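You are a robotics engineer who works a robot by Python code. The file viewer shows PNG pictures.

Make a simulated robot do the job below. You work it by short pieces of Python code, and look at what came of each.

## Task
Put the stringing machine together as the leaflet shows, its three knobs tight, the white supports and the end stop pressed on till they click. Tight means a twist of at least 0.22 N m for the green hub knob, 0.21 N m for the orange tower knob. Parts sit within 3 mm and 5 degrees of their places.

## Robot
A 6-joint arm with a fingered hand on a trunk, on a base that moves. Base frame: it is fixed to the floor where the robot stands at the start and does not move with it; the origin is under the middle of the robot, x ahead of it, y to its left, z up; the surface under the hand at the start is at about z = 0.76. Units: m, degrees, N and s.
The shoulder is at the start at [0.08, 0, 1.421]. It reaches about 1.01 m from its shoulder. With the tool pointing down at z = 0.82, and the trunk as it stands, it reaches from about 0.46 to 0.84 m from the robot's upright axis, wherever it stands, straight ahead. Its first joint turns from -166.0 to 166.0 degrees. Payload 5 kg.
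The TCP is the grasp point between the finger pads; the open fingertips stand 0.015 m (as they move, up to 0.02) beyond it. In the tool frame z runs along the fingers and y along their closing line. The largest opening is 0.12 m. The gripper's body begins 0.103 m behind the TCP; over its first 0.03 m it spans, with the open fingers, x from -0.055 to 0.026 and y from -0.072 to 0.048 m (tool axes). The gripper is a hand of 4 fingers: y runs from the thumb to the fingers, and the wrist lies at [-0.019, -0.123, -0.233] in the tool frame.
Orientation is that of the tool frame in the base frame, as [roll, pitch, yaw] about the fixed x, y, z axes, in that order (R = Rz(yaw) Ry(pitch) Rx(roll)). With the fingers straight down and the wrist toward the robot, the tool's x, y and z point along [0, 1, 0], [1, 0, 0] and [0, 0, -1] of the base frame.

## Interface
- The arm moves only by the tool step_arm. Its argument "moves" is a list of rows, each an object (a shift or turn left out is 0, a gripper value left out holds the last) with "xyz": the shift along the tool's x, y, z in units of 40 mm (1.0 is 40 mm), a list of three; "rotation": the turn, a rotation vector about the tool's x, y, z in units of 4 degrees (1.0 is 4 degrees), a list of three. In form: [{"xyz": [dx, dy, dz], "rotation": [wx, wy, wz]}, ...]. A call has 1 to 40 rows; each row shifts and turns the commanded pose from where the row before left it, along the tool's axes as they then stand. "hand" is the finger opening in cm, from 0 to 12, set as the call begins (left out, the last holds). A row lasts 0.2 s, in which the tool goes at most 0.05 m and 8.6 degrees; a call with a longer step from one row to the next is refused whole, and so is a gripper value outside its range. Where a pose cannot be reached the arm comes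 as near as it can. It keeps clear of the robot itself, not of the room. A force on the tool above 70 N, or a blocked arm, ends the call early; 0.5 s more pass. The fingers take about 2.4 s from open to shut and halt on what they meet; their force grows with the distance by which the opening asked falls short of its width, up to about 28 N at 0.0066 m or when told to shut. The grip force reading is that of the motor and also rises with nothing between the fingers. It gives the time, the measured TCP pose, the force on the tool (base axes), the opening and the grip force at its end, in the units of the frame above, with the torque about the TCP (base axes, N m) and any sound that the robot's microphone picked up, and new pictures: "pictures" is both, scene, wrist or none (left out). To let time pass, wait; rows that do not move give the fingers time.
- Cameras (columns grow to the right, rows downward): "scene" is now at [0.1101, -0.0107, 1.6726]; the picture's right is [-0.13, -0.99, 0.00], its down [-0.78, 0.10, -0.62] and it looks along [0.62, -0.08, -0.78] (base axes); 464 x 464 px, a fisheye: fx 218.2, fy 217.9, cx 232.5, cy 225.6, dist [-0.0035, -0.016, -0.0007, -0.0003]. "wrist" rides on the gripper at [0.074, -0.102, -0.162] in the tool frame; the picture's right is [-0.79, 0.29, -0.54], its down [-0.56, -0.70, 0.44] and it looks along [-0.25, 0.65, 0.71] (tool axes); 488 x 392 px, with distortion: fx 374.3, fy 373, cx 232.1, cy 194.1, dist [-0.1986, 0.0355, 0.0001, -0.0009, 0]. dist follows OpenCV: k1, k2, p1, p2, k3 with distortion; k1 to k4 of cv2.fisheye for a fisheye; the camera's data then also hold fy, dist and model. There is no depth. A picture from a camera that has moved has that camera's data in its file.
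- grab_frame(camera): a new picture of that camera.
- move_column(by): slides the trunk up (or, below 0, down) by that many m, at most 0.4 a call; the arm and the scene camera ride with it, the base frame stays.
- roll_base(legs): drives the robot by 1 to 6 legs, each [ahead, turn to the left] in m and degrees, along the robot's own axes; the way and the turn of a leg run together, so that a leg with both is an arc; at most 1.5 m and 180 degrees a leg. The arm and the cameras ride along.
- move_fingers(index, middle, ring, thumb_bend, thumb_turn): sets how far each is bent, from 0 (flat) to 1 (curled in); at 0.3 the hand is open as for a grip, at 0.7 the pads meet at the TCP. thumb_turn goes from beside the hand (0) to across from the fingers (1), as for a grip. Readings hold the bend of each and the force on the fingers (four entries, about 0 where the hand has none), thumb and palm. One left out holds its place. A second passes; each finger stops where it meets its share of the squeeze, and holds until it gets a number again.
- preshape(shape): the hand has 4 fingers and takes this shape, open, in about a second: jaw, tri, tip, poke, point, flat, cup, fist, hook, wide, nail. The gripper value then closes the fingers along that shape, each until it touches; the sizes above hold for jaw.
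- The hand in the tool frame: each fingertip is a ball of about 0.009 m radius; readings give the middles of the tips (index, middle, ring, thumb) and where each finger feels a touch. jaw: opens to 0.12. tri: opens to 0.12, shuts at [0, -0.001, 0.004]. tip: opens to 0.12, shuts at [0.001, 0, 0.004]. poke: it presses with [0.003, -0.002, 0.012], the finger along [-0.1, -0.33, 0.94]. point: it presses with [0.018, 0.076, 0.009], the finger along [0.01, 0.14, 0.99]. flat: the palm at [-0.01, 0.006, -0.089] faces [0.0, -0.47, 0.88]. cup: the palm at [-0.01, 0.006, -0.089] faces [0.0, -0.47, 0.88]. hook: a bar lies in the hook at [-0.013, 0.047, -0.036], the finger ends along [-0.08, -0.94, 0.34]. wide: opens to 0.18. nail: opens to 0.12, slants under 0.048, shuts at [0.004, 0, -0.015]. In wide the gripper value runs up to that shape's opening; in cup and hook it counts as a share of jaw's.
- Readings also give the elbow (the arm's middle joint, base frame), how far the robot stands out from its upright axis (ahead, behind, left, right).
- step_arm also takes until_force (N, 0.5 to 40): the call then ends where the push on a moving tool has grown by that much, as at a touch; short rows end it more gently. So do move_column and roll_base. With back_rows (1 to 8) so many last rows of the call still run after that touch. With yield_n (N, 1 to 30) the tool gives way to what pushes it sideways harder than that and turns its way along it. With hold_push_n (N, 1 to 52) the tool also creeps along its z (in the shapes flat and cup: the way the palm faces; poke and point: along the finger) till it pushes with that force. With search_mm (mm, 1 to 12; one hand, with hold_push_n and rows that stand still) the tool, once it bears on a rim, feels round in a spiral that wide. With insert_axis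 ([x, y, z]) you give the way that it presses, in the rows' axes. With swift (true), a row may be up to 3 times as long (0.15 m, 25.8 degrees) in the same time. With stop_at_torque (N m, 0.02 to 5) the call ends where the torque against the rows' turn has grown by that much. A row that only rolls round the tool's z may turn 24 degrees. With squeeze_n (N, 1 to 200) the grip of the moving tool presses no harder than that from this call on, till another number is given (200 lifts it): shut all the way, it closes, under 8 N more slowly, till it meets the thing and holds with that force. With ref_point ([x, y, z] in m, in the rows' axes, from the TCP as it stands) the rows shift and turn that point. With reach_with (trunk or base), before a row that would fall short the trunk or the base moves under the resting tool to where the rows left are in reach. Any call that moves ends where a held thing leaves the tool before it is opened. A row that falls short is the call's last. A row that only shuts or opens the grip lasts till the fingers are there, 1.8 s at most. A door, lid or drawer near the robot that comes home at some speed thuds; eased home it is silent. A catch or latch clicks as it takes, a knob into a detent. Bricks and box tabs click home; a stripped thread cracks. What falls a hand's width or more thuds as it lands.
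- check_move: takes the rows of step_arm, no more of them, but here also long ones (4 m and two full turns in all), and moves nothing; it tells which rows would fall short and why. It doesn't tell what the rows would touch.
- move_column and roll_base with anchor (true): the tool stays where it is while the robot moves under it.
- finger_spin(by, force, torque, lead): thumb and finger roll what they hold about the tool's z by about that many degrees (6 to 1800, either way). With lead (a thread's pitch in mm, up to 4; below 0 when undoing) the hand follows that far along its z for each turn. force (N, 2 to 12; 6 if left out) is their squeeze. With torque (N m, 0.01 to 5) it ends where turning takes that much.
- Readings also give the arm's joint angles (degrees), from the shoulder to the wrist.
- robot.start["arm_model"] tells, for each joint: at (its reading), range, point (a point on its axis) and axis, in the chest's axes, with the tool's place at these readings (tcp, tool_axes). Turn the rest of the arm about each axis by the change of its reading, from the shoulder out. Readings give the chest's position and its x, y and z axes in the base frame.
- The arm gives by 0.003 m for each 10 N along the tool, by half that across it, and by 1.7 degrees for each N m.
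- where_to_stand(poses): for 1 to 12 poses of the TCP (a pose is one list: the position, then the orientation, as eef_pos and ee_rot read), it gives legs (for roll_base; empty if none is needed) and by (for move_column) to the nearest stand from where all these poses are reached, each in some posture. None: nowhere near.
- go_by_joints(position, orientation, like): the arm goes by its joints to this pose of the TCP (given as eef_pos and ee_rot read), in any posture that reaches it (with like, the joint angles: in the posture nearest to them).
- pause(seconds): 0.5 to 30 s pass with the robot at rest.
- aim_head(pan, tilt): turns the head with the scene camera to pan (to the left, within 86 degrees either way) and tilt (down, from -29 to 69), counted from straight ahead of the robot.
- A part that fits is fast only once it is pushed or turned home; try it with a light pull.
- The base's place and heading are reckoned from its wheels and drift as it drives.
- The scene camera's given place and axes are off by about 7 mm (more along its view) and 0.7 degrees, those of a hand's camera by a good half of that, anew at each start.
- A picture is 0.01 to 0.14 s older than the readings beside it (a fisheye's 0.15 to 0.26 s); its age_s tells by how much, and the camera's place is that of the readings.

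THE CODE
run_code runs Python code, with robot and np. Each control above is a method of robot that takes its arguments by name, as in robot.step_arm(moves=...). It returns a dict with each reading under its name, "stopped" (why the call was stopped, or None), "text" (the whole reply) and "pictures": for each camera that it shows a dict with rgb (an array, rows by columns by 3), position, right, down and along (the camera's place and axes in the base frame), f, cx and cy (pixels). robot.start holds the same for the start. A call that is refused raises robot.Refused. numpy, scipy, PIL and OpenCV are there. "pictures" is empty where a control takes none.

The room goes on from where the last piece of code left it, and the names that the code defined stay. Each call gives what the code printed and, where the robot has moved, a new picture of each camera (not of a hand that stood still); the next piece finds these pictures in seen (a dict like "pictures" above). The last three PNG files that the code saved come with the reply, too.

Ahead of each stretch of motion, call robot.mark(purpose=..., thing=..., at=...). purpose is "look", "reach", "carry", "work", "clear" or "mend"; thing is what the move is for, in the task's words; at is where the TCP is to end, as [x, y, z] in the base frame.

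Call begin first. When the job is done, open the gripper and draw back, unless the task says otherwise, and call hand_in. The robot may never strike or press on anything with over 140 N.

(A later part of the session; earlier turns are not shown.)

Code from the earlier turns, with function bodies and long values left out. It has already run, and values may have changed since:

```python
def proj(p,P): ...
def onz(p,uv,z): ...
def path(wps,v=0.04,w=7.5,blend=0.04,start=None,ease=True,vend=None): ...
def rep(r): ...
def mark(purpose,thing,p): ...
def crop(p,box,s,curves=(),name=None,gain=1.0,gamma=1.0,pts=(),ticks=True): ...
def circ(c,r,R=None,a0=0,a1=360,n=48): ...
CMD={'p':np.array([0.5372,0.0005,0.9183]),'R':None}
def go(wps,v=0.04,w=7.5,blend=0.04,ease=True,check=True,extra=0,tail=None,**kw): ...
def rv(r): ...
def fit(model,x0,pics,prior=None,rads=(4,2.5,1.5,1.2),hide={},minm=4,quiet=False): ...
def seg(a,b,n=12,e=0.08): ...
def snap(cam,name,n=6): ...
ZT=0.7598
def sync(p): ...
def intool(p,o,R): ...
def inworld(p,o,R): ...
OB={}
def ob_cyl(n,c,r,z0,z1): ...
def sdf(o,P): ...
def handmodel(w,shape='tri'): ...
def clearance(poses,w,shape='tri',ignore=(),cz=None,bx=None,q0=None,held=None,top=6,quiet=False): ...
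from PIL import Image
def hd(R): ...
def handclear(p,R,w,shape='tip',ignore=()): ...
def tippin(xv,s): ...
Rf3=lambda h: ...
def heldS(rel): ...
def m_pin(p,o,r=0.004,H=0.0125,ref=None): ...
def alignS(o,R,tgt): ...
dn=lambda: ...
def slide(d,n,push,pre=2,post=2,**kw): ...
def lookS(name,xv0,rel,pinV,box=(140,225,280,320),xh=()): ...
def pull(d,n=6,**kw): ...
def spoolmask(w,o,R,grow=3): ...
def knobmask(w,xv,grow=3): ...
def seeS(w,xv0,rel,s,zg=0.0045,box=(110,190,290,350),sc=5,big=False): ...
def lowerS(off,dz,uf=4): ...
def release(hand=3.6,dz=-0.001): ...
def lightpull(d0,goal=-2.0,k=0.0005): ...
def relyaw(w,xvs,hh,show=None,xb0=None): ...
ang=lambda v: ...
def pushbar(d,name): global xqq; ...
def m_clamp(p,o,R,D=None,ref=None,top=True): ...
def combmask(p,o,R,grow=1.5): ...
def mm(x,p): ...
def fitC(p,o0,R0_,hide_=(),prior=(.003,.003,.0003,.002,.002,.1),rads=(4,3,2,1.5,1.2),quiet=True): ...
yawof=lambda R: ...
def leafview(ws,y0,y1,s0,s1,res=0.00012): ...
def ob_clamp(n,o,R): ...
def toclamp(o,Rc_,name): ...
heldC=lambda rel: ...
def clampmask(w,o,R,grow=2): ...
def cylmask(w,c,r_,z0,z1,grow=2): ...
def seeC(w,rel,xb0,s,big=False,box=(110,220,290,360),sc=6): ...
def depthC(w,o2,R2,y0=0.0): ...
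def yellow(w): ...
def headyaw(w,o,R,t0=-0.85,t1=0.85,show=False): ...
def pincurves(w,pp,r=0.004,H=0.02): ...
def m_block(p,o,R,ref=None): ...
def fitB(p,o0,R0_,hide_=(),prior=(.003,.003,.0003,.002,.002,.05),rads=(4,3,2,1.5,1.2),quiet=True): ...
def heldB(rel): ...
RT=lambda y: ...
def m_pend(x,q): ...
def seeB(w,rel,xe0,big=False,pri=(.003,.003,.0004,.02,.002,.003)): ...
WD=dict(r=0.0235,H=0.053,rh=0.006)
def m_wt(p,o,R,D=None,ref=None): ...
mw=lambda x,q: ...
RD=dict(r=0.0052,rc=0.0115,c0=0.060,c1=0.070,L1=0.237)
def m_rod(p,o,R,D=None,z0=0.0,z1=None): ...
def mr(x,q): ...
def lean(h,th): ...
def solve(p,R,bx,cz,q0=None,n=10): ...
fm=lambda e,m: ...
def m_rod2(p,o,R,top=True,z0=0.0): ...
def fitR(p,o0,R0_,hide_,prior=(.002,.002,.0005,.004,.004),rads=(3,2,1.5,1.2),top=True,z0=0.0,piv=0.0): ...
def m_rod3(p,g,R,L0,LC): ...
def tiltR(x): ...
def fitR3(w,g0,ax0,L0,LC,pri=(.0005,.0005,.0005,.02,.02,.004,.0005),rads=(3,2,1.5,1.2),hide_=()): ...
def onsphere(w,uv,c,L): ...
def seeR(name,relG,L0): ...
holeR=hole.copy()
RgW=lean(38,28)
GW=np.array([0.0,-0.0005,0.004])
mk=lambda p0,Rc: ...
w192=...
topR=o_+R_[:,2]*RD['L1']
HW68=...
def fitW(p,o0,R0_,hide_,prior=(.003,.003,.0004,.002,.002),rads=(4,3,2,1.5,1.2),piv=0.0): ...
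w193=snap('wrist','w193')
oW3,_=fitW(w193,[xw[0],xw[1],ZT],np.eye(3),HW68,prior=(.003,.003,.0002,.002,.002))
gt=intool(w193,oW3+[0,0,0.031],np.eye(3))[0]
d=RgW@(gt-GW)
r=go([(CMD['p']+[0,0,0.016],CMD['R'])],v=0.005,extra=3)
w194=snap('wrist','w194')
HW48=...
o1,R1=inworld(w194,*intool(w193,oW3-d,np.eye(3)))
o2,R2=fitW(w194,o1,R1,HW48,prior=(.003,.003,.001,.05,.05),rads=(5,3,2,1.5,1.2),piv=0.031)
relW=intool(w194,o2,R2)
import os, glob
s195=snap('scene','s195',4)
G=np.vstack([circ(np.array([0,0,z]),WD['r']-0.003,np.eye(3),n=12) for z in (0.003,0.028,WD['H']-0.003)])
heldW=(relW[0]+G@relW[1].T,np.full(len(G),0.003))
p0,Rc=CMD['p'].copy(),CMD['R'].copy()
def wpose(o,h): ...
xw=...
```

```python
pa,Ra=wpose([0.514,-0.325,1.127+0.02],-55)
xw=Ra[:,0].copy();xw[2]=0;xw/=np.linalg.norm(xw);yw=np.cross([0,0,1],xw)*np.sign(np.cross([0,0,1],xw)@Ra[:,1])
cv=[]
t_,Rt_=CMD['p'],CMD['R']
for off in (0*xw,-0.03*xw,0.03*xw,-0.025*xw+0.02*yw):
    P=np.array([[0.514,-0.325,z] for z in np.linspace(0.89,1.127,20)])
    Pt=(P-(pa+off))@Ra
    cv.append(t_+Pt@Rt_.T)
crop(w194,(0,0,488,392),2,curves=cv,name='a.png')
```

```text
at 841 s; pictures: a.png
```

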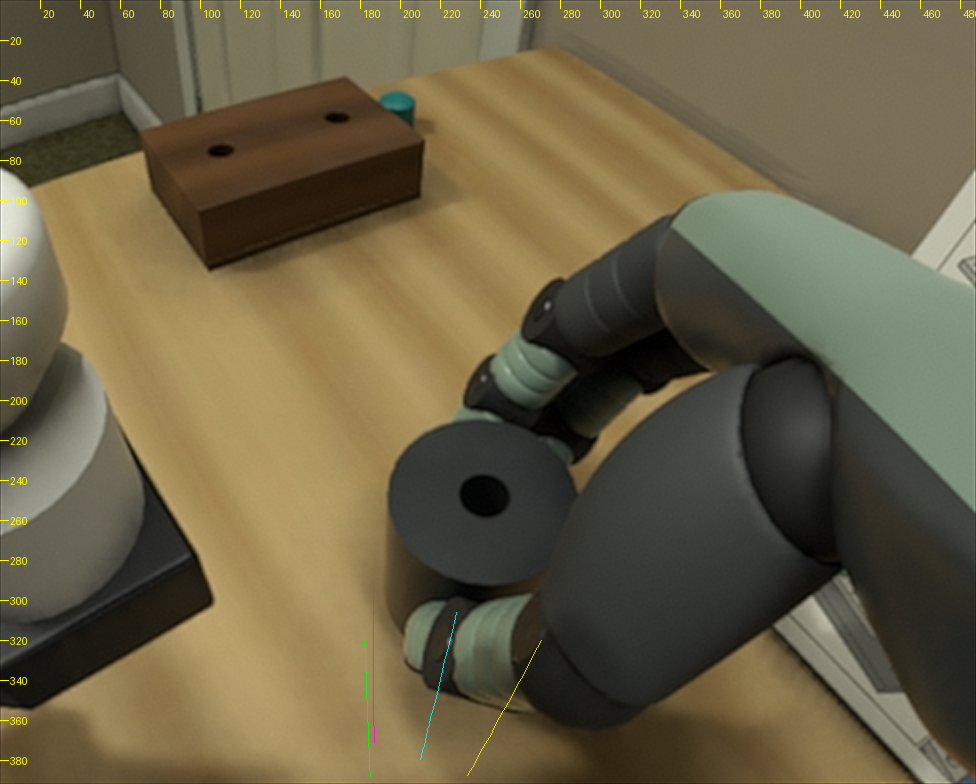

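```python
pl=pa-0.036*xw-0.012*yw
print(pl,yw)
wps=[(p0+[0,0,0.12],Rc),(np.array([0.66,0.12,1.09]),lean(22,28)),(np.array([0.55,-0.16,1.18]),lean(-30,28)),(pl,Ra)]
ps=path(wps,0.035,6.5,0.05,start=(p0,Rc));print(len(ps))
q,e,best=clearance(ps,0.04,held=heldW)
assert e<1e-3 and min(v[0] for v in best.values())>0.015
mark('carry','the drop weight',pa+[0,0,-0.187])
r=go(wps,v=0.035,w=6.5,blend=0.05,extra=2)
w196=snap('wrist','w196');s196=snap('scene','s196',8)
crop(w196,(0,0,488,392),2,name='a.png')
c=proj(s196,[0.5,-0.33,1.1]);crop(s196,(c[0]-50,c[1]-50,c[0]+50,c[1]+50),8,name='b.png')
```

```text
[ 0.47700394 -0.33681177  1.181349  ] [ 0.5636234  -0.82603188 -0.        ]
25
ik err 0.0000 elbow x 0.13 q [62.0, 11.0, 132.0, 28.0, -104.0, 19.0] min margin 10 step 12 | rod-HELD 19mm@22, VLw1-thumb 30mm@3, table-HELD 31mm@0, supLf-thumb 40mm@4, VLp1-thumb 46mm@3, leaflet-curled 53mm@0
t=847.7 p [0.4782, -0.336, 1.1824] h -54.8 tilt [17.1, -22.4] F [-0.0, 0.4, -6.8] M [0.01, 0.0, -0.03] w 0.0373 ff [11.8, 12.6, 0.0, 0.0, 23.8, 0.1] cz 1.5258  {'mean force': [-0.2, 0.09, -7.67], 'touch': [[0.0087, 0.0232, 0.0027], [-0.01, 0.0233, 0.0054], None, [-0.0015, -0.0233, 0.0027]], "joints allow a turn about the tool's z of": [20.0, -80.0]}
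   read-cmd mm [1.2, 0.8, 1.1] deg [-0.18, -0.17, 0.23]
at 848 s; pictures: scene, wrist, a.png, b.png
```

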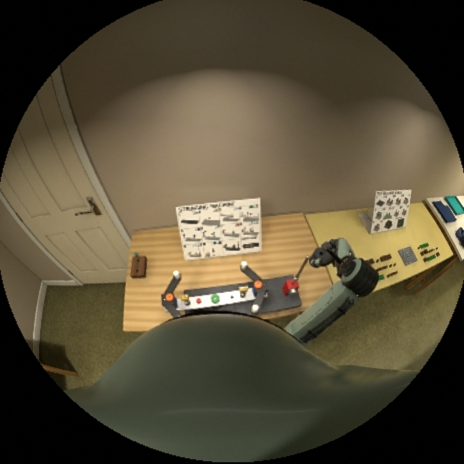

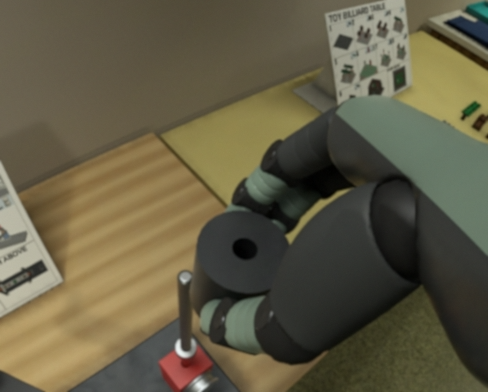

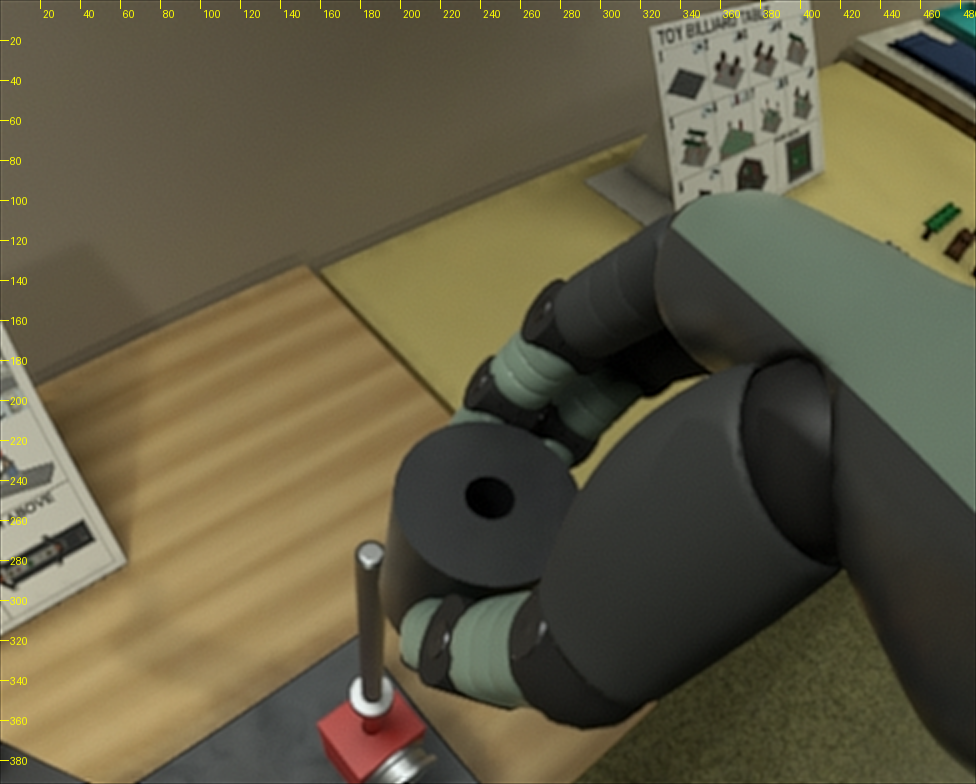

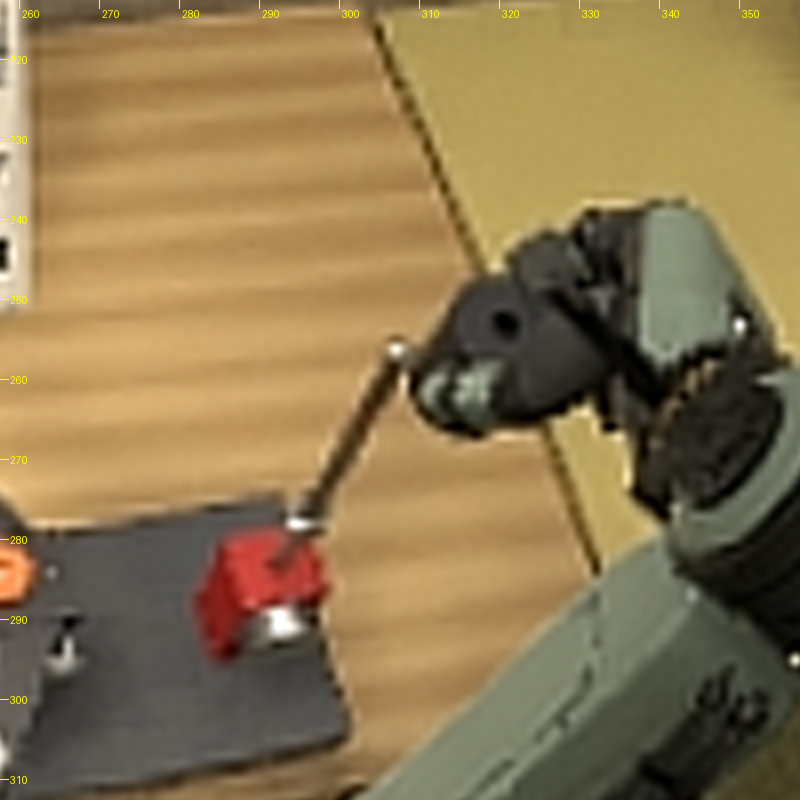

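```python
sync(w196)
o0_,R0w=inworld(w196,*relW)
oW,RW=fitW(w196,o0_,R0w,HW48,prior=(.001,.001,.0005,.05,.05),piv=0.031)
relW2=intool(w196,oW,RW)
print('weight',oW.round(4),RW[:,2].round(4),'grip pt in tool',((relW2[0]+relW2[1]@[0,0,0.031])*1e3).round(1))
oR5,RR5=fitR(w196,holeR,np.eye(3),HW48,prior=(.003,.003,.0005,.02,.02),rads=(6,4,3,2,1.5,1.2))
print('rod',oR5.round(4),RR5[:,2].round(4),(oR5+RR5[:,2]*RD['L1']).round(4))
crop(w196,(150,195,310,392),5,curves=m_wt(w196,oW,RW)+m_rod2(w196,oR5,RR5),name='a.png',gamma=0.7)
crop(w196,(150,195,310,392),5,name='b.png',gamma=0.7)
```

```text
fit [0.0001, 0.0001, -0.0007, 0.0461, -0.041] sd(e-3) [0.21, 0.16, 0.28, 2.66, 4.26] n 89 med px 0.18
weight [ 0.4797 -0.3335  1.1473] [-0.0432 -0.044   0.9981] grip pt in tool [-0.7 -0.8  4.2]
fit [0.0012, -0.0006, -0.0007, 0.0005, 0.0002] sd(e-3) [0.16, 0.12, 0.48, 0.78, 0.97] n 157 med px 0.22
rod [ 0.5143 -0.3246  0.8879] [ 2.e-04 -5.e-04  1.e+00] [ 0.5143 -0.3247  1.1249]
at 848 s; pictures: a.png, b.png
```

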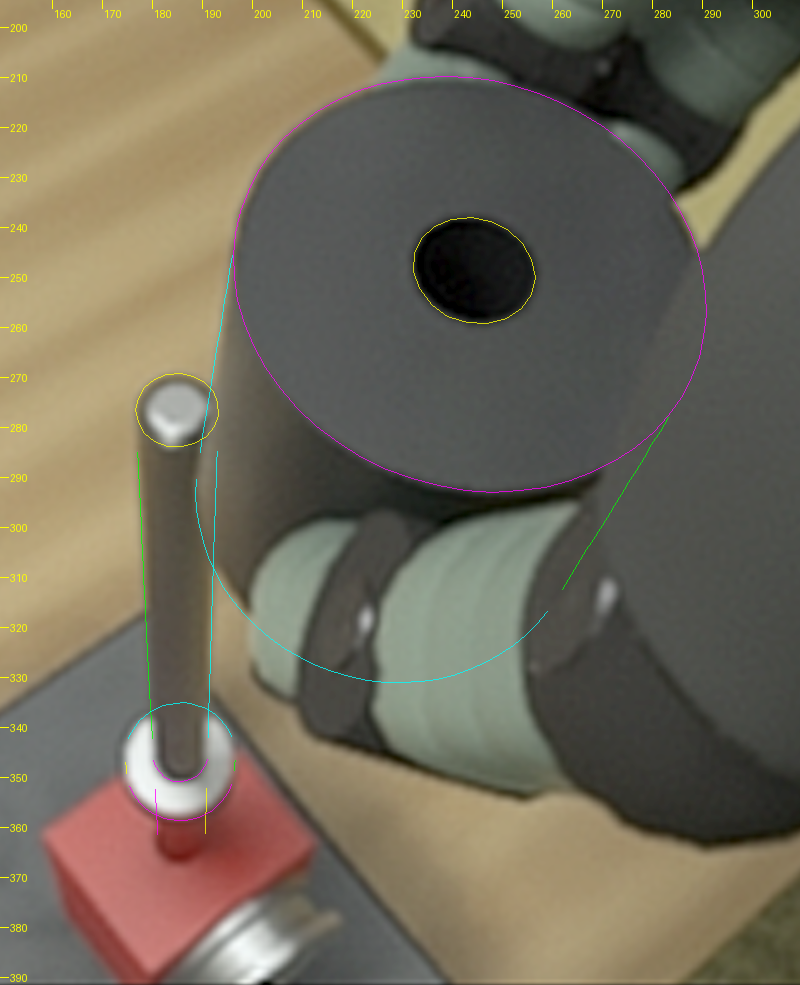

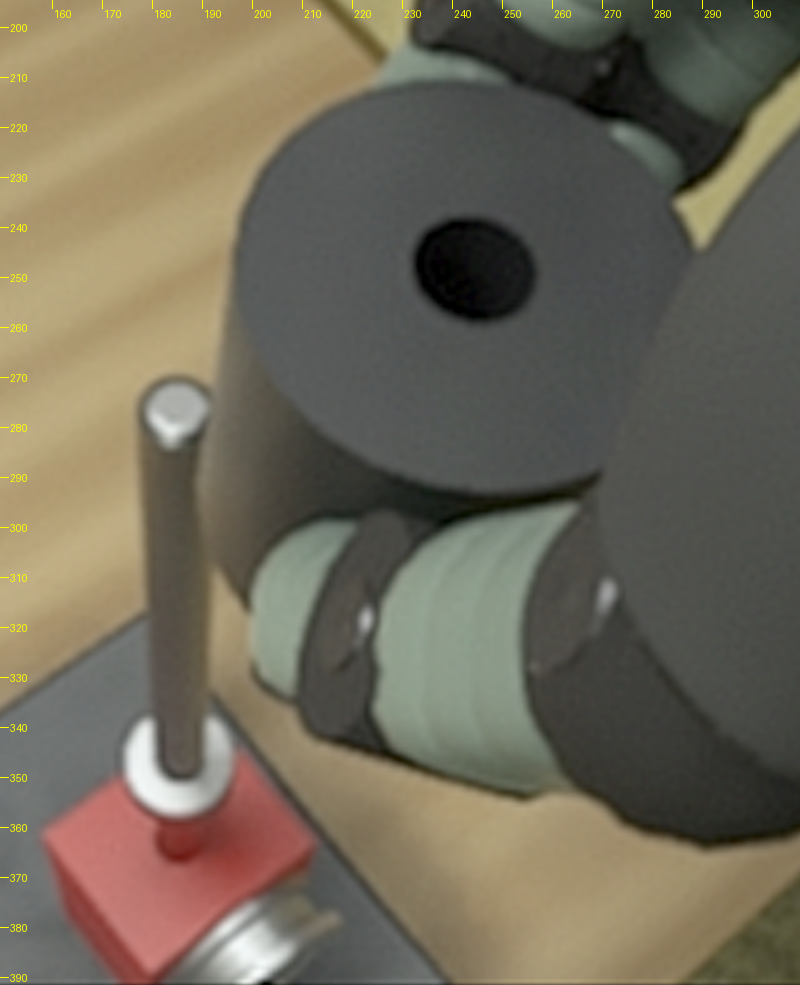

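```python
w197=snap('wrist','w197');sync(w197)
oW,RW=fitW(w197,*inworld(w197,*relW2),HW48,prior=(.001,.001,.0005,.05,.05),piv=0.031)
relW2=intool(w197,oW,RW);print(oW.round(4),RW[:,2].round(4))
topR=oR5+RR5[:,2]*RD['L1']
ob_cyl('rod',topR,0.0058,0.88,1.127)
pA,RA=alignS(oW,RW,topR+[0,0,0.008])
print(pA,hd(RA),np.degrees(np.arccos(-RA[2,2])))
ps2=[(pA+[0,0,-d],RA) for d in np.linspace(0,0.175,36)]
H,Hr,Hn=handmodel(0.038,'tri')
for k in range(0,36,3):
    P=ps2[k][0]+H@RA.T;d=sdf(OB['rod'],P)-Hr
    print(k,ps2[k][0][2].round(3),{n:round(1e3*min(d[i] for i in range(len(d)) if Hn[i]==n)) for n in sorted(set(Hn))})
```

```text
fit [0.0002, -0.0003, -0.0004, -0.0045, -0.0027] sd(e-3) [0.19, 0.15, 0.26, 2.39, 4.12] n 89 med px 0.17
[ 0.48   -0.334   1.1469] [-0.0459 -0.0395  0.9982]
[ 0.51370422 -0.32578319  1.16834499] -54.959172436199275 24.65868915801572
0 1.168 {'camera': 224, 'curled': 68, 'finger': 31, 'palm': 127, 'thumb': 34, 'wrist': 136}
3 1.153 {'camera': 211, 'curled': 57, 'finger': 20, 'palm': 113, 'thumb': 21, 'wrist': 123}
6 1.138 {'camera': 197, 'curled': 46, 'finger': 15, 'palm': 100, 'thumb': 13, 'wrist': 109}
9 1.123 {'camera': 184, 'curled': 38, 'finger': 15, 'palm': 87, 'thumb': 11, 'wrist': 96}
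12 1.108 {'camera': 171, 'curled': 34, 'finger': 15, 'palm': 73, 'thumb': 11, 'wrist': 84}
15 1.093 {'camera': 158, 'curled': 34, 'finger': 15, 'palm': 60, 'thumb': 11, 'wrist': 72}
18 1.078 {'camera': 145, 'curled': 34, 'finger': 15, 'palm': 48, 'thumb': 11, 'wrist': 61}
21 1.063 {'camera': 133, 'curled': 34, 'finger': 15, 'palm': 37, 'thumb': 11, 'wrist': 51}
24 1.048 {'camera': 122, 'curled': 34, 'finger': 15, 'palm': 27, 'thumb': 11, 'wrist': 42}
27 1.033 {'camera': 111, 'curled': 34, 'finger': 15, 'palm': 20, 'thumb': 11, 'wrist': 36}
30 1.018 {'camera': 101, 'curled': 34, 'finger': 15, 'palm': 17, 'thumb': 11, 'wrist': 32}
33 1.003 {'camera': 92, 'curled': 34, 'finger': 15, 'palm': 17, 'thumb': 11, 'wrist': 30}
at 848 s; pictures: none, as the robot has not moved
```

```python
pA,RA=alignS(oW,RW,topR+[0,0,0.007])
r=go([(pA+[-0.008,-0.002,0.009],RA),(pA,RA)],v=0.012,w=2,blend=0.008,extra=2)
w198=snap('wrist','w198');s198=snap('scene','s198',10);sync(w198)
oW,RW=fitW(w198,*inworld(w198,*relW2),HW48,prior=(.001,.001,.0005,.05,.05),piv=0.031)
relW3=intool(w198,oW,RW);print(oW.round(4),RW[:,2].round(4))
crop(w198,(150,195,310,392),5,curves=m_wt(w198,oW,RW)+m_rod2(w198,oR5,RR5),name='a.png',gamma=0.7)
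c=proj(s198,[0.514,-0.325,1.1]);crop(s198,(c[0]-30,c[1]-30,c[0]+30,c[1]+30),14,name='b.png',gamma=0.7)
```

```text
t=849.5 p [0.5133, -0.325, 1.1662] h -55.0 tilt [14.7, -20.0] F [-0.1, 0.3, -8.2] M [-0.02, -0.01, -0.01] w 0.0374 ff [11.8, 13.4, 0.1, 0.0, 24.9, 0.0] cz 1.5258  {'mean force': [0.29, -0.34, -8.03], 'touch': [[0.009, 0.0231, 0.0045], [-0.0111, 0.0246, 0.0046], None, [-0.0002, -0.0233, 0.0025]], "joints allow a turn about the tool's z of": [30.0, -90.0]}
   read-cmd mm [-0.4, 0.8, -1.1] deg [-0.11, -0.27, -0.02]
fit [-0.0004, -0.0003, 0.0001, 0.0003, 0.0051] sd(e-3) [0.15, 0.12, 0.24, 1.66, 3.16] n 88 med px 0.13
[ 0.5131 -0.3241  1.1306] [ 1.2e-03 -8.0e-04  1.0e+00]
at 850 s; pictures: scene, wrist, a.png, b.png
```

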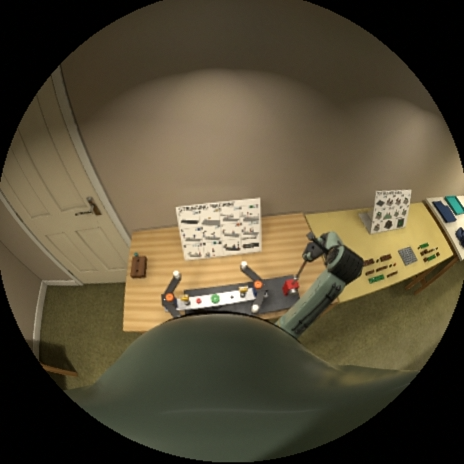

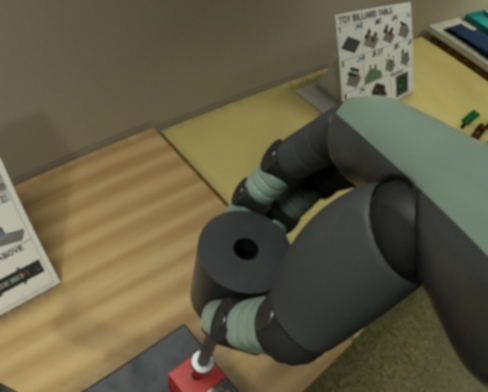

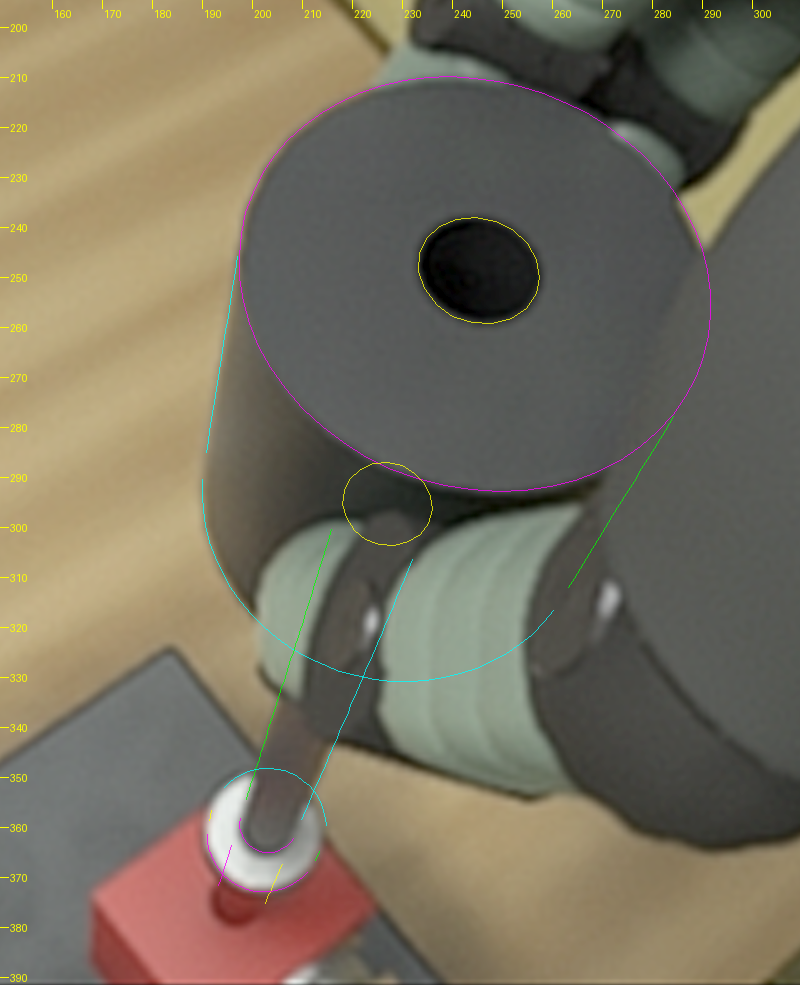

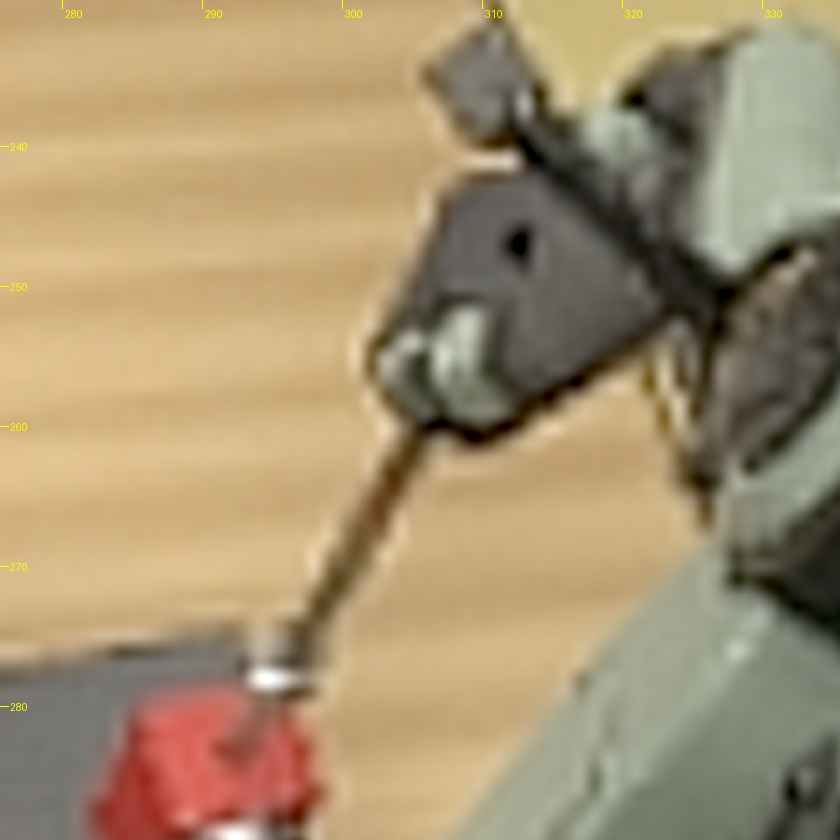

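```python
mW=cylmask(w198,oW,WD['r'],oW[2],oW[2]+WD['H'])
oR6,RR6=fitR(w198,oR5,RR5,list(HW48)+mW,prior=(.002,.002,.0003,.001,.001),top=False)
tp=oR6+RR6[:,2]*RD['L1'];off=(oW-tp)[:2];print(tp.round(4),(off*1e3).round(1))
off=0.7*off
p0=CMD['p']-[off[0],off[1],0]
r=go([(p0+[0,0,-0.002],CMD['R']),(p0+[0,0,-0.024],CMD['R'])],v=0.003,blend=0.001,ease=False,until_force=3)
```

```text
fit [0.0008, -0.0004, 0.0, 0.0, 0.0] sd(e-3) [0.38, 0.3, 0.3, 1.0, 1.0] n 8 med px 0.03
[ 0.5151 -0.3252  1.1249] [-2.   1.1]
t=851.8 p [0.514, -0.3246, 1.1434] h -55.0 tilt [14.7, -20.0] F [-0.2, -0.4, -7.0] M [0.02, -0.01, 0.03] w 0.0374 ff [12.0, 13.5, 0.0, 0.0, 24.9, 0.0] cz 1.5258  {'touch': [[0.0088, 0.0232, 0.0041], [-0.0114, 0.0239, 0.0046], None, [-0.0009, -0.0223, 0.0026]], "joints allow a turn about the tool's z of": [40.0, -90.0]}
   read-cmd mm [-0.3, 1.0, 1.4] deg [-0.14, -0.05, 0.04]
at 852 s; pictures: scene, wrist
```

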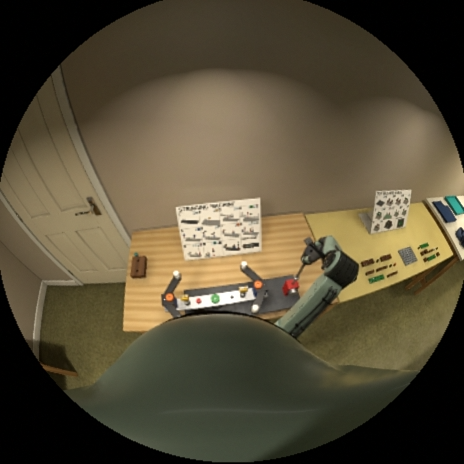

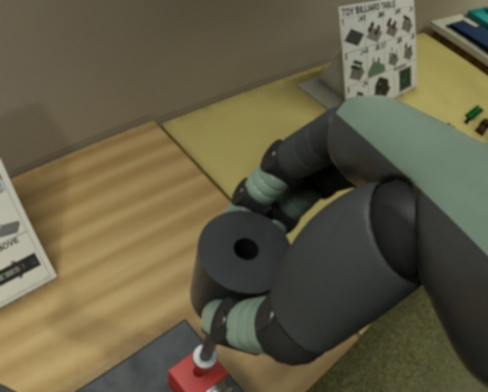

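```python
p0=CMD['p'].copy()
r=go([(np.array([p0[0],p0[1],0.985]),CMD['R'])],v=0.005,ease=False,until_force=5)
w199=snap('wrist','w199')
crop(w199,(0,0,488,392),2,name='a.png',gamma=0.8)
```

```text
t=858.7 p [0.5138, -0.3277, 0.9966] h -55.0 tilt [14.9, -19.8] F [0.4, 0.1, -5.6] M [0.0, -0.01, 0.03] w 0.0375 ff [11.1, 14.6, 0.0, 0.0, 25.8, 0.1] cz 1.5257 STOP:stopped in row 32: the force on the tool changed by as much as was asked; the commanded pose now lies on the row's line, as far along as the tool got {'touch': [[0.0092, 0.0226, 0.0041], [-0.0107, 0.0227, 0.0045], None, [-0.0014, -0.0223, 0.0027]], "joints allow a turn about the tool's z of": [80.0, -120.0], 'stopped in row 32': "the force on the tool changed by as much as was asked; the commanded pose now lies on the row's line, as far along as the tool got"}
at 859 s; pictures: scene, wrist, a.png
```

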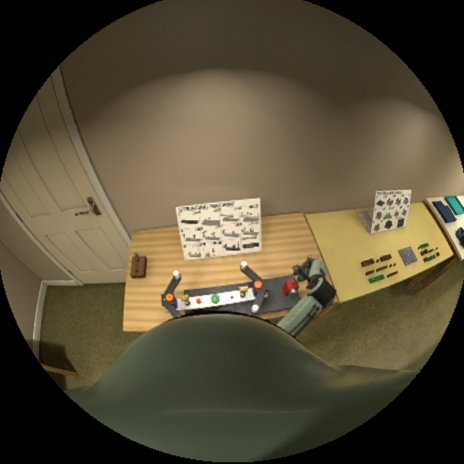

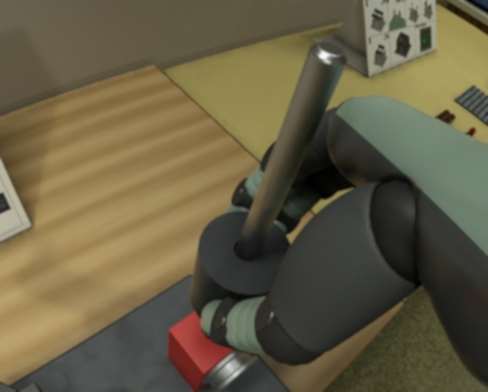

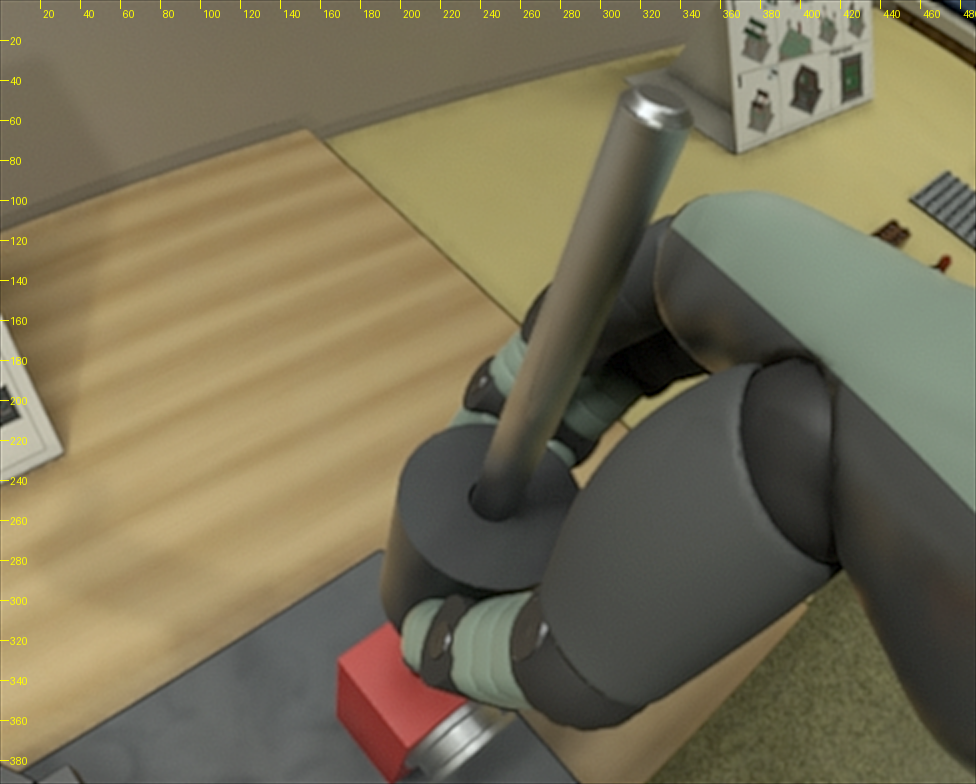

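```python
p0=CMD['p'].copy()
r=go([(p0+[0,0,-0.004],CMD['R'])],v=0.0015,ease=False,until_force=7,extra=2)
w200=snap('wrist','w200');sync(w200)
oW,RW=fitW(w200,*inworld(w200,*relW3),HW48,prior=(.001,.001,.001,.05,.05),piv=0.031)
print(oW.round(4),RW[:,2].round(4))
oR7,RR7=fitR(w200,oR5,RR5,list(HW48)+cylmask(w200,oW,WD['r'],oW[2],oW[2]+WD['H']-0.02),prior=(.002,.002,.002,.03,.03),rads=(12,8,5,3,2,1.5))
print(oR7.round(4),RR7[:,2].round(4),(oR7+RR7[:,2]*RD['L1']).round(4))
crop(w200,(160,20,380,392),2.6,curves=m_wt(w200,oW,RW)+m_rod2(w200,oR7,RR7),name='a.png',gamma=0.7)
```

```text
t=860.2 p [0.5122, -0.3274, 0.9953] h -55.1 tilt [14.9, -19.9] F [0.3, 0.1, -3.8] M [0.05, 0.0, -0.05] w 0.0374 ff [11.2, 14.8, 0.0, 0.0, 26.1, 0.0] cz 1.5264 STOP:stopped in row 4: the force on the tool changed by as much as was asked; the commanded pose now lies on the row's line, as far along as the tool got {'touch': [[0.0087, 0.0228, 0.0031], [-0.0111, 0.0237, 0.0046], None, [-0.0019, -0.0233, 0.0031]], "joints allow a turn about the tool's z of": [80.0, -120.0], 'stopped in row 4': "the force on the tool changed by as much as was asked; the commanded pose now lies on the row's line, as far along as the tool got"}
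fit [-0.0004, -0.0001, -0.0005, 0.0091, -0.0193] sd(e-3) [0.19, 0.15, 0.29, 1.99, 4.17] n 81 med px 0.13
[ 0.5119 -0.3264  0.9593] [-0.016  -0.0114  0.9998]
fit [0.0059, 0.0028, -0.003, 0.0337, -0.0157] sd(e-3) [1.07, 1.62, 1.05, 10.57, 6.44] n 22 med px 0.24
[ 0.5202 -0.3218  0.8848] [-0.0155 -0.0342  0.9993] [ 0.5165 -0.3299  1.1217]
at 860 s; pictures: scene, wrist, a.png
```

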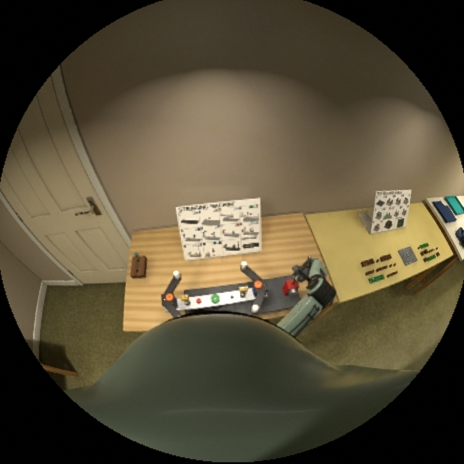

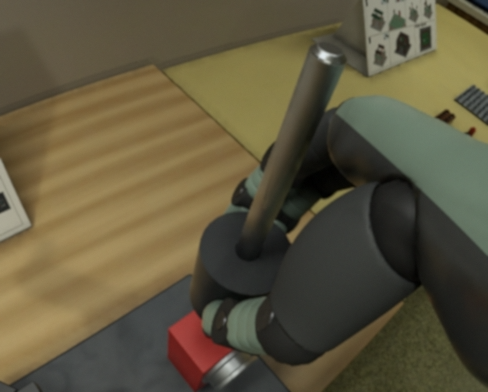

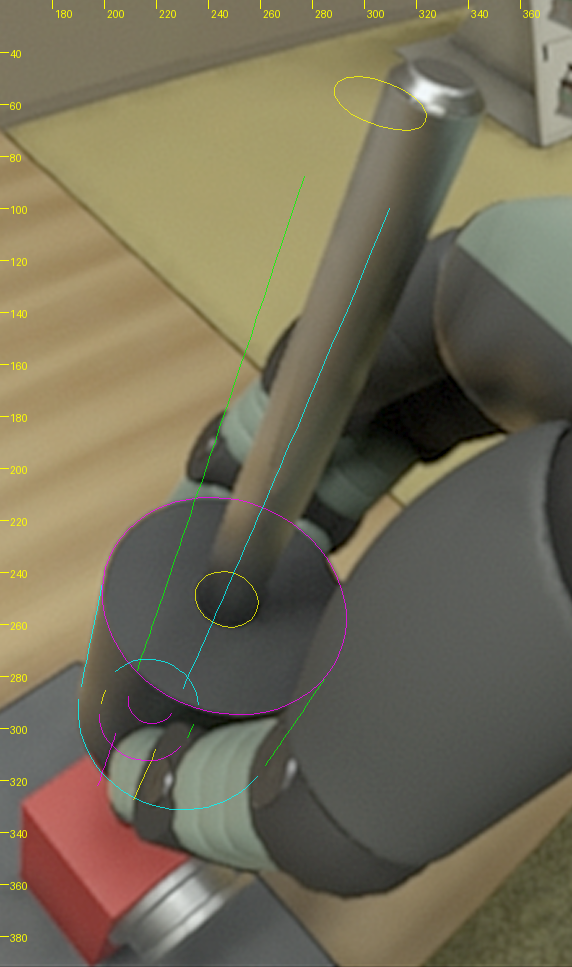

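```python
pics={k:v for k,v in globals().items() if isinstance(v,dict) and 'rgb' in v and 'position' in v and k[0] in 'ws' and k[1:].isdigit()}
S0=np.array([0.821,0.467,0.77]);L=[]
for k,p in pics.items():
    uv=proj(p,S0)
    if k[0]=='w' and np.isfinite(uv).all() and 10<uv[0]<478 and 10<uv[1]<382:
        u,v=uv.astype(int);patch=p['rgb'][max(0,v-10):v+10,max(0,u-10):u+10].astype(int)
        teal=((patch[...,1]-patch[...,0]>25)&(patch[...,2]-patch[...,0]>25)).sum()
        if teal>20:L.append((np.linalg.norm(p['position']-S0),k,uv,teal))
L.sort(key=lambda t:t[0]);print([(round(a,2),k,t) for a,k,_,t in L])
ims=[crop(pics[k],(uv[0]-20,uv[1]-20,uv[0]+20,uv[1]+20),7,gamma=0.7) for _,k,uv,_ in L[:12]]
M=Image.new('RGB',(280*4,280*3))
for i,im in enumerate(ims):M.paste(im,(280*(i%4),280*(i//4)))
M.save('a.png')
# leaflet, best view of the last panels
Lp=np.array([0.795,-0.09,0.80]);L2=[]
for k,p in pics.items():
    uv=proj(p,Lp)
    if k[0]=='w' and np.isfinite(uv).all() and 60<uv[0]<430 and 50<uv[1]<340:
        u,v=uv.astype(int);L2.append((np.linalg.norm(p['position']-Lp),k,uv.round(),p['rgb'][v-20:v+20,u-20:u+20].mean().round()))
L2.sort(key=lambda t:t[0]);print([(round(a,2),k,uv.tolist(),m) for a,k,uv,m in L2[:25]])
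```

```text
[(np.float64(0.19), 'w36', np.int64(398)), (np.float64(0.27), 'w35', np.int64(379)), (np.float64(0.29), 'w29', np.int64(276)), (np.float64(0.31), 'w144', np.int64(297)), (np.float64(0.32), 'w67', np.int64(179)), (np.float64(0.32), 'w68', np.int64(184)), (np.float64(0.33), 'w69', np.int64(177)), (np.float64(0.35), 'w66', np.int64(200)), (np.float64(0.36), 'w28', np.int64(214)), (np.float64(0.36), 'w30', np.int64(227)), (np.float64(0.4), 'w134', np.int64(58)), (np.float64(0.43), 'w182', np.int64(232)), (np.float64(0.43), 'w181', np.int64(230)), (np.float64(0.44), 'w77', np.int64(88)), (np.float64(0.45), 'w183', np.int64(225)), (np.float64(0.45), 'w193', np.int64(106)), (np.float64(0.46), 'w194', np.int64(114)), (np.float64(0.49), 'w192', np.int64(116)), (np.float64(0.49), 'w180', np.int64(187)), (np.float64(0.55), 'w142', np.int64(49)), (np.float64(0.56), 'w141', np.int64(47)), (np.float64(0.56), 'w143', np.int64(50)), (np.float64(0.56), 'w140', np.int64(50)), (np.float64(0.57), 'w139', np.int64(48)), (np.float64(0.57), 'w138', np.int64(55)), (np.float64(0.57), 'w15', np.int64(247)), (np.float64(0.58), 'w13', np.int64(227)), (np.float64(0.58), 'w14', np.int64(247)), (np.float64(0.59), 'w174', np.int64(64)), (np.float64(0.6), 'w175', np.int64(64)), (np.float64(0.6), 'w48', np.int64(39)), (np.float64(0.6), 'w65', np.int64(74)), (np.float64(0.62), 'w173', np.int64(61)), (np.float64(0.62), 'w47', np.int64(45))]
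[(np.float64(0.39), 'w117', [393.0, 333.0], np.float64(107.0)), (np.float64(0.39), 'w118', [393.0, 333.0], np.float64(110.0)), (np.float64(0.41), 'w116', [349.0, 333.0], np.float64(60.0)), (np.float64(0.43), 'w154', [166.0, 159.0], np.float64(120.0)), (np.float64(0.43), 'w150', [168.0, 162.0], np.float64(122.0)), (np.float64(0.43), 'w152', [169.0, 162.0], np.float64(125.0)), (np.float64(0.43), 'w155', [167.0, 159.0], np.float64(123.0)), (np.float64(0.43), 'w158', [165.0, 158.0], np.float64(121.0)), (np.float64(0.43), 'w153', [170.0, 160.0], np.float64(123.0)), (np.float64(0.43), 'w157', [166.0, 157.0], np.float64(124.0)), (np.float64(0.43), 'w156', [166.0, 159.0], np.float64(120.0)), (np.float64(0.43), 'w151', [167.0, 164.0], np.float64(125.0)), (np.float64(0.44), 'w149', [164.0, 167.0], np.float64(122.0)), (np.float64(0.44), 'w148', [162.0, 170.0], np.float64(125.0)), (np.float64(0.45), 'w1', [173.0, 282.0], np.float64(112.0)), (np.float64(0.45), 'w147', [161.0, 175.0], np.float64(128.0)), (np.float64(0.46), 'w34', [341.0, 334.0], np.float64(46.0)), (np.float64(0.47), 'w114', [116.0, 58.0], np.float64(124.0)), (np.float64(0.47), 'w113', [116.0, 59.0], np.float64(126.0)), (np.float64(0.48), 'w54', [209.0, 71.0], np.float64(131.0)), (np.float64(0.49), 'w26', [363.0, 131.0], np.float64(72.0)), (np.float64(0.49), 'w25', [362.0, 131.0], np.float64(72.0)), (np.float64(0.49), 'w172', [245.0, 109.0], np.float64(126.0)), (np.float64(0.49), 'w171', [245.0, 109.0], np.float64(129.0)), (np.float64(0.49), 'w112', [159.0, 80.0], np.float64(131.0))]
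at 860 s; pictures: a.png
```

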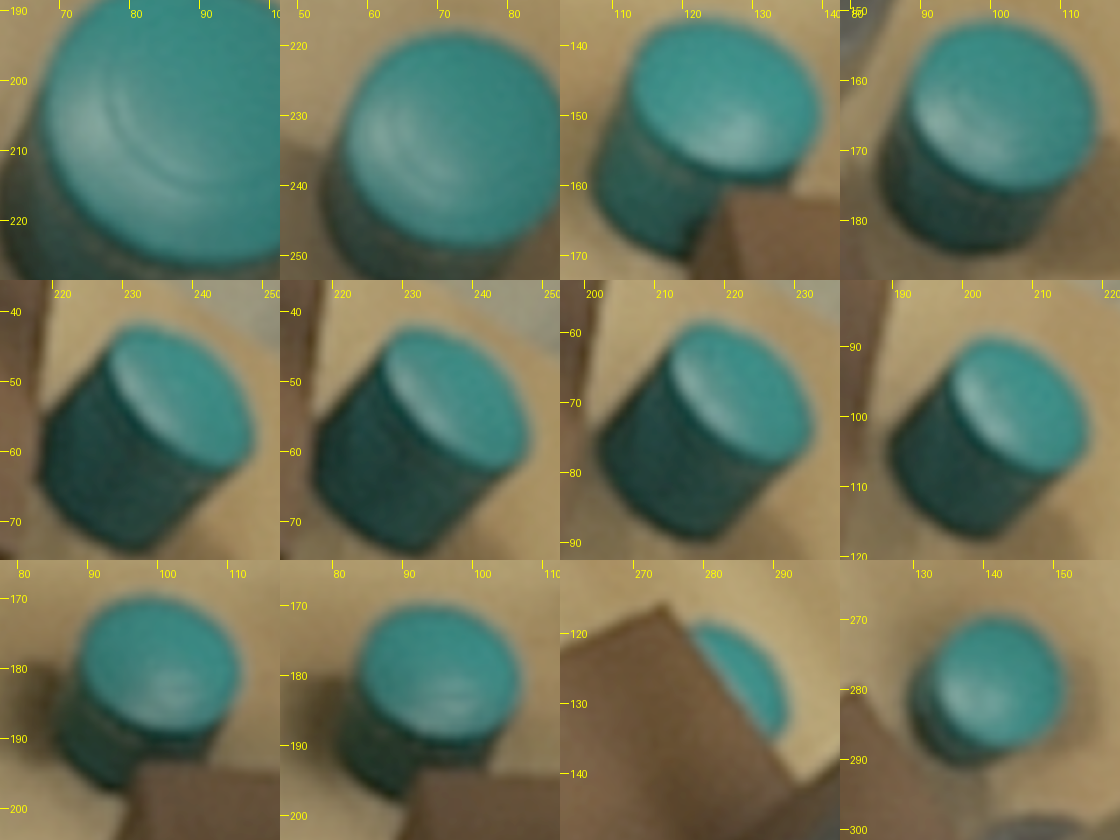

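```python
def m_stop(p,o,R,D,ref=None):
    ref=ref or (o,R);cl=ref[1].T@(p['position']-ref[0]);a=np.degrees(np.arctan2(cl[1],cl[0]));hh=np.degrees(np.arccos(D['r']/np.hypot(*cl[:2])))
    out=[circ(o+R@[0,0,0.0002],D['r'],R,a-hh+6,a+hh-6,24),circ(o+R@[0,0,D['H']],D['r'],R,a-hh+4,a+hh-4,30),circ(o+R@[0,0,D['H']],D['r'],R,a+hh+4,a+360-hh-4,30)]
    for s in(1,-1):
        t=np.radians(a+s*hh);d=np.array([np.cos(t),np.sin(t),0])*D['r'];out.append(seg(o+R@d,o+R@(d+[0,0,D['H']]),10,0.12))
    return out
ims=[];res={}
for k in['w36','w35','w144','w67','w68','w69','w66','w182']:
    p=pics[k];uv=proj(p,S0+[0,0,0.008]);u,v=uv.astype(int);a=p['rgb'][v-30:v+30,u-30:u+30].astype(int)
    m=(a[...,1]-a[...,0]>8)&(a[...,2]-a[...,0]>5);yy,xx=np.nonzero(m);c=onz(p,[xx.mean()+u-30,yy.mean()+v-30],ZT+0.011)
    ref=(np.array([c[0],c[1],ZT]),np.eye(3))
    x=fit(lambda x,q:m_stop(q,np.array([x[0],x[1],ZT]),np.eye(3),{'r':x[2],'H':x[3]},ref),[c[0],c[1],0.0105,0.019],[p],prior=[.003,.003,.001,.003],rads=(5,4,3,2,1.5),minm=1.5)
    res[k]=x;uv=proj(p,[x[0],x[1],ZT+.01]);hw=30
    ims.append(crop(p,(uv[0]-hw,uv[1]-hw,uv[0]+hw,uv[1]+hw),4.6,curves=m_stop(p,np.array([x[0],x[1],ZT]),np.eye(3),{'r':x[2],'H':x[3]}),gamma=0.7))
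M=Image.new('RGB',(280*4,280*2))
for i,im in enumerate(ims):M.paste(im,(280*(i%4),280*(i//4)))
M.save('a.png')
p=pics['w154'];crop(p,(60,70,280,250),5,name='b.png',ticks=False)
p=pics['w1'];crop(p,(60,190,280,370),5,name='c.png',ticks=False)
```

```text
fit [0.8233, 0.4657, 0.0107, 0.0182] sd(e-3) [0.05, 0.07, 0.03, 0.16] n 104 med px 0.08
fit [0.823, 0.4654, 0.0107, 0.0178] sd(e-3) [0.05, 0.09, 0.04, 0.26] n 104 med px 0.10
fit [0.8218, 0.4676, 0.0106, 0.0177] sd(e-3) [0.08, 0.09, 0.04, 0.18] n 104 med px 0.05
fit [0.8218, 0.4653, 0.0105, 0.0175] sd(e-3) [0.07, 0.15, 0.04, 0.1] n 104 med px 0.13
fit [0.8214, 0.4654, 0.0105, 0.0175] sd(e-3) [0.07, 0.14, 0.04, 0.1] n 104 med px 0.13
fit [0.8224, 0.4667, 0.0106, 0.0176] sd(e-3) [0.07, 0.14, 0.04, 0.11] n 103 med px 0.09
fit [0.8224, 0.4659, 0.0106, 0.0175] sd(e-3) [0.07, 0.13, 0.04, 0.12] n 104 med px 0.08
fit [0.8223, 0.4687, 0.0106, 0.0171] sd(e-3) [0.14, 0.06, 0.05, 0.33] n 104 med px 0.06
at 860 s; pictures: a.png, b.png, c.png
```

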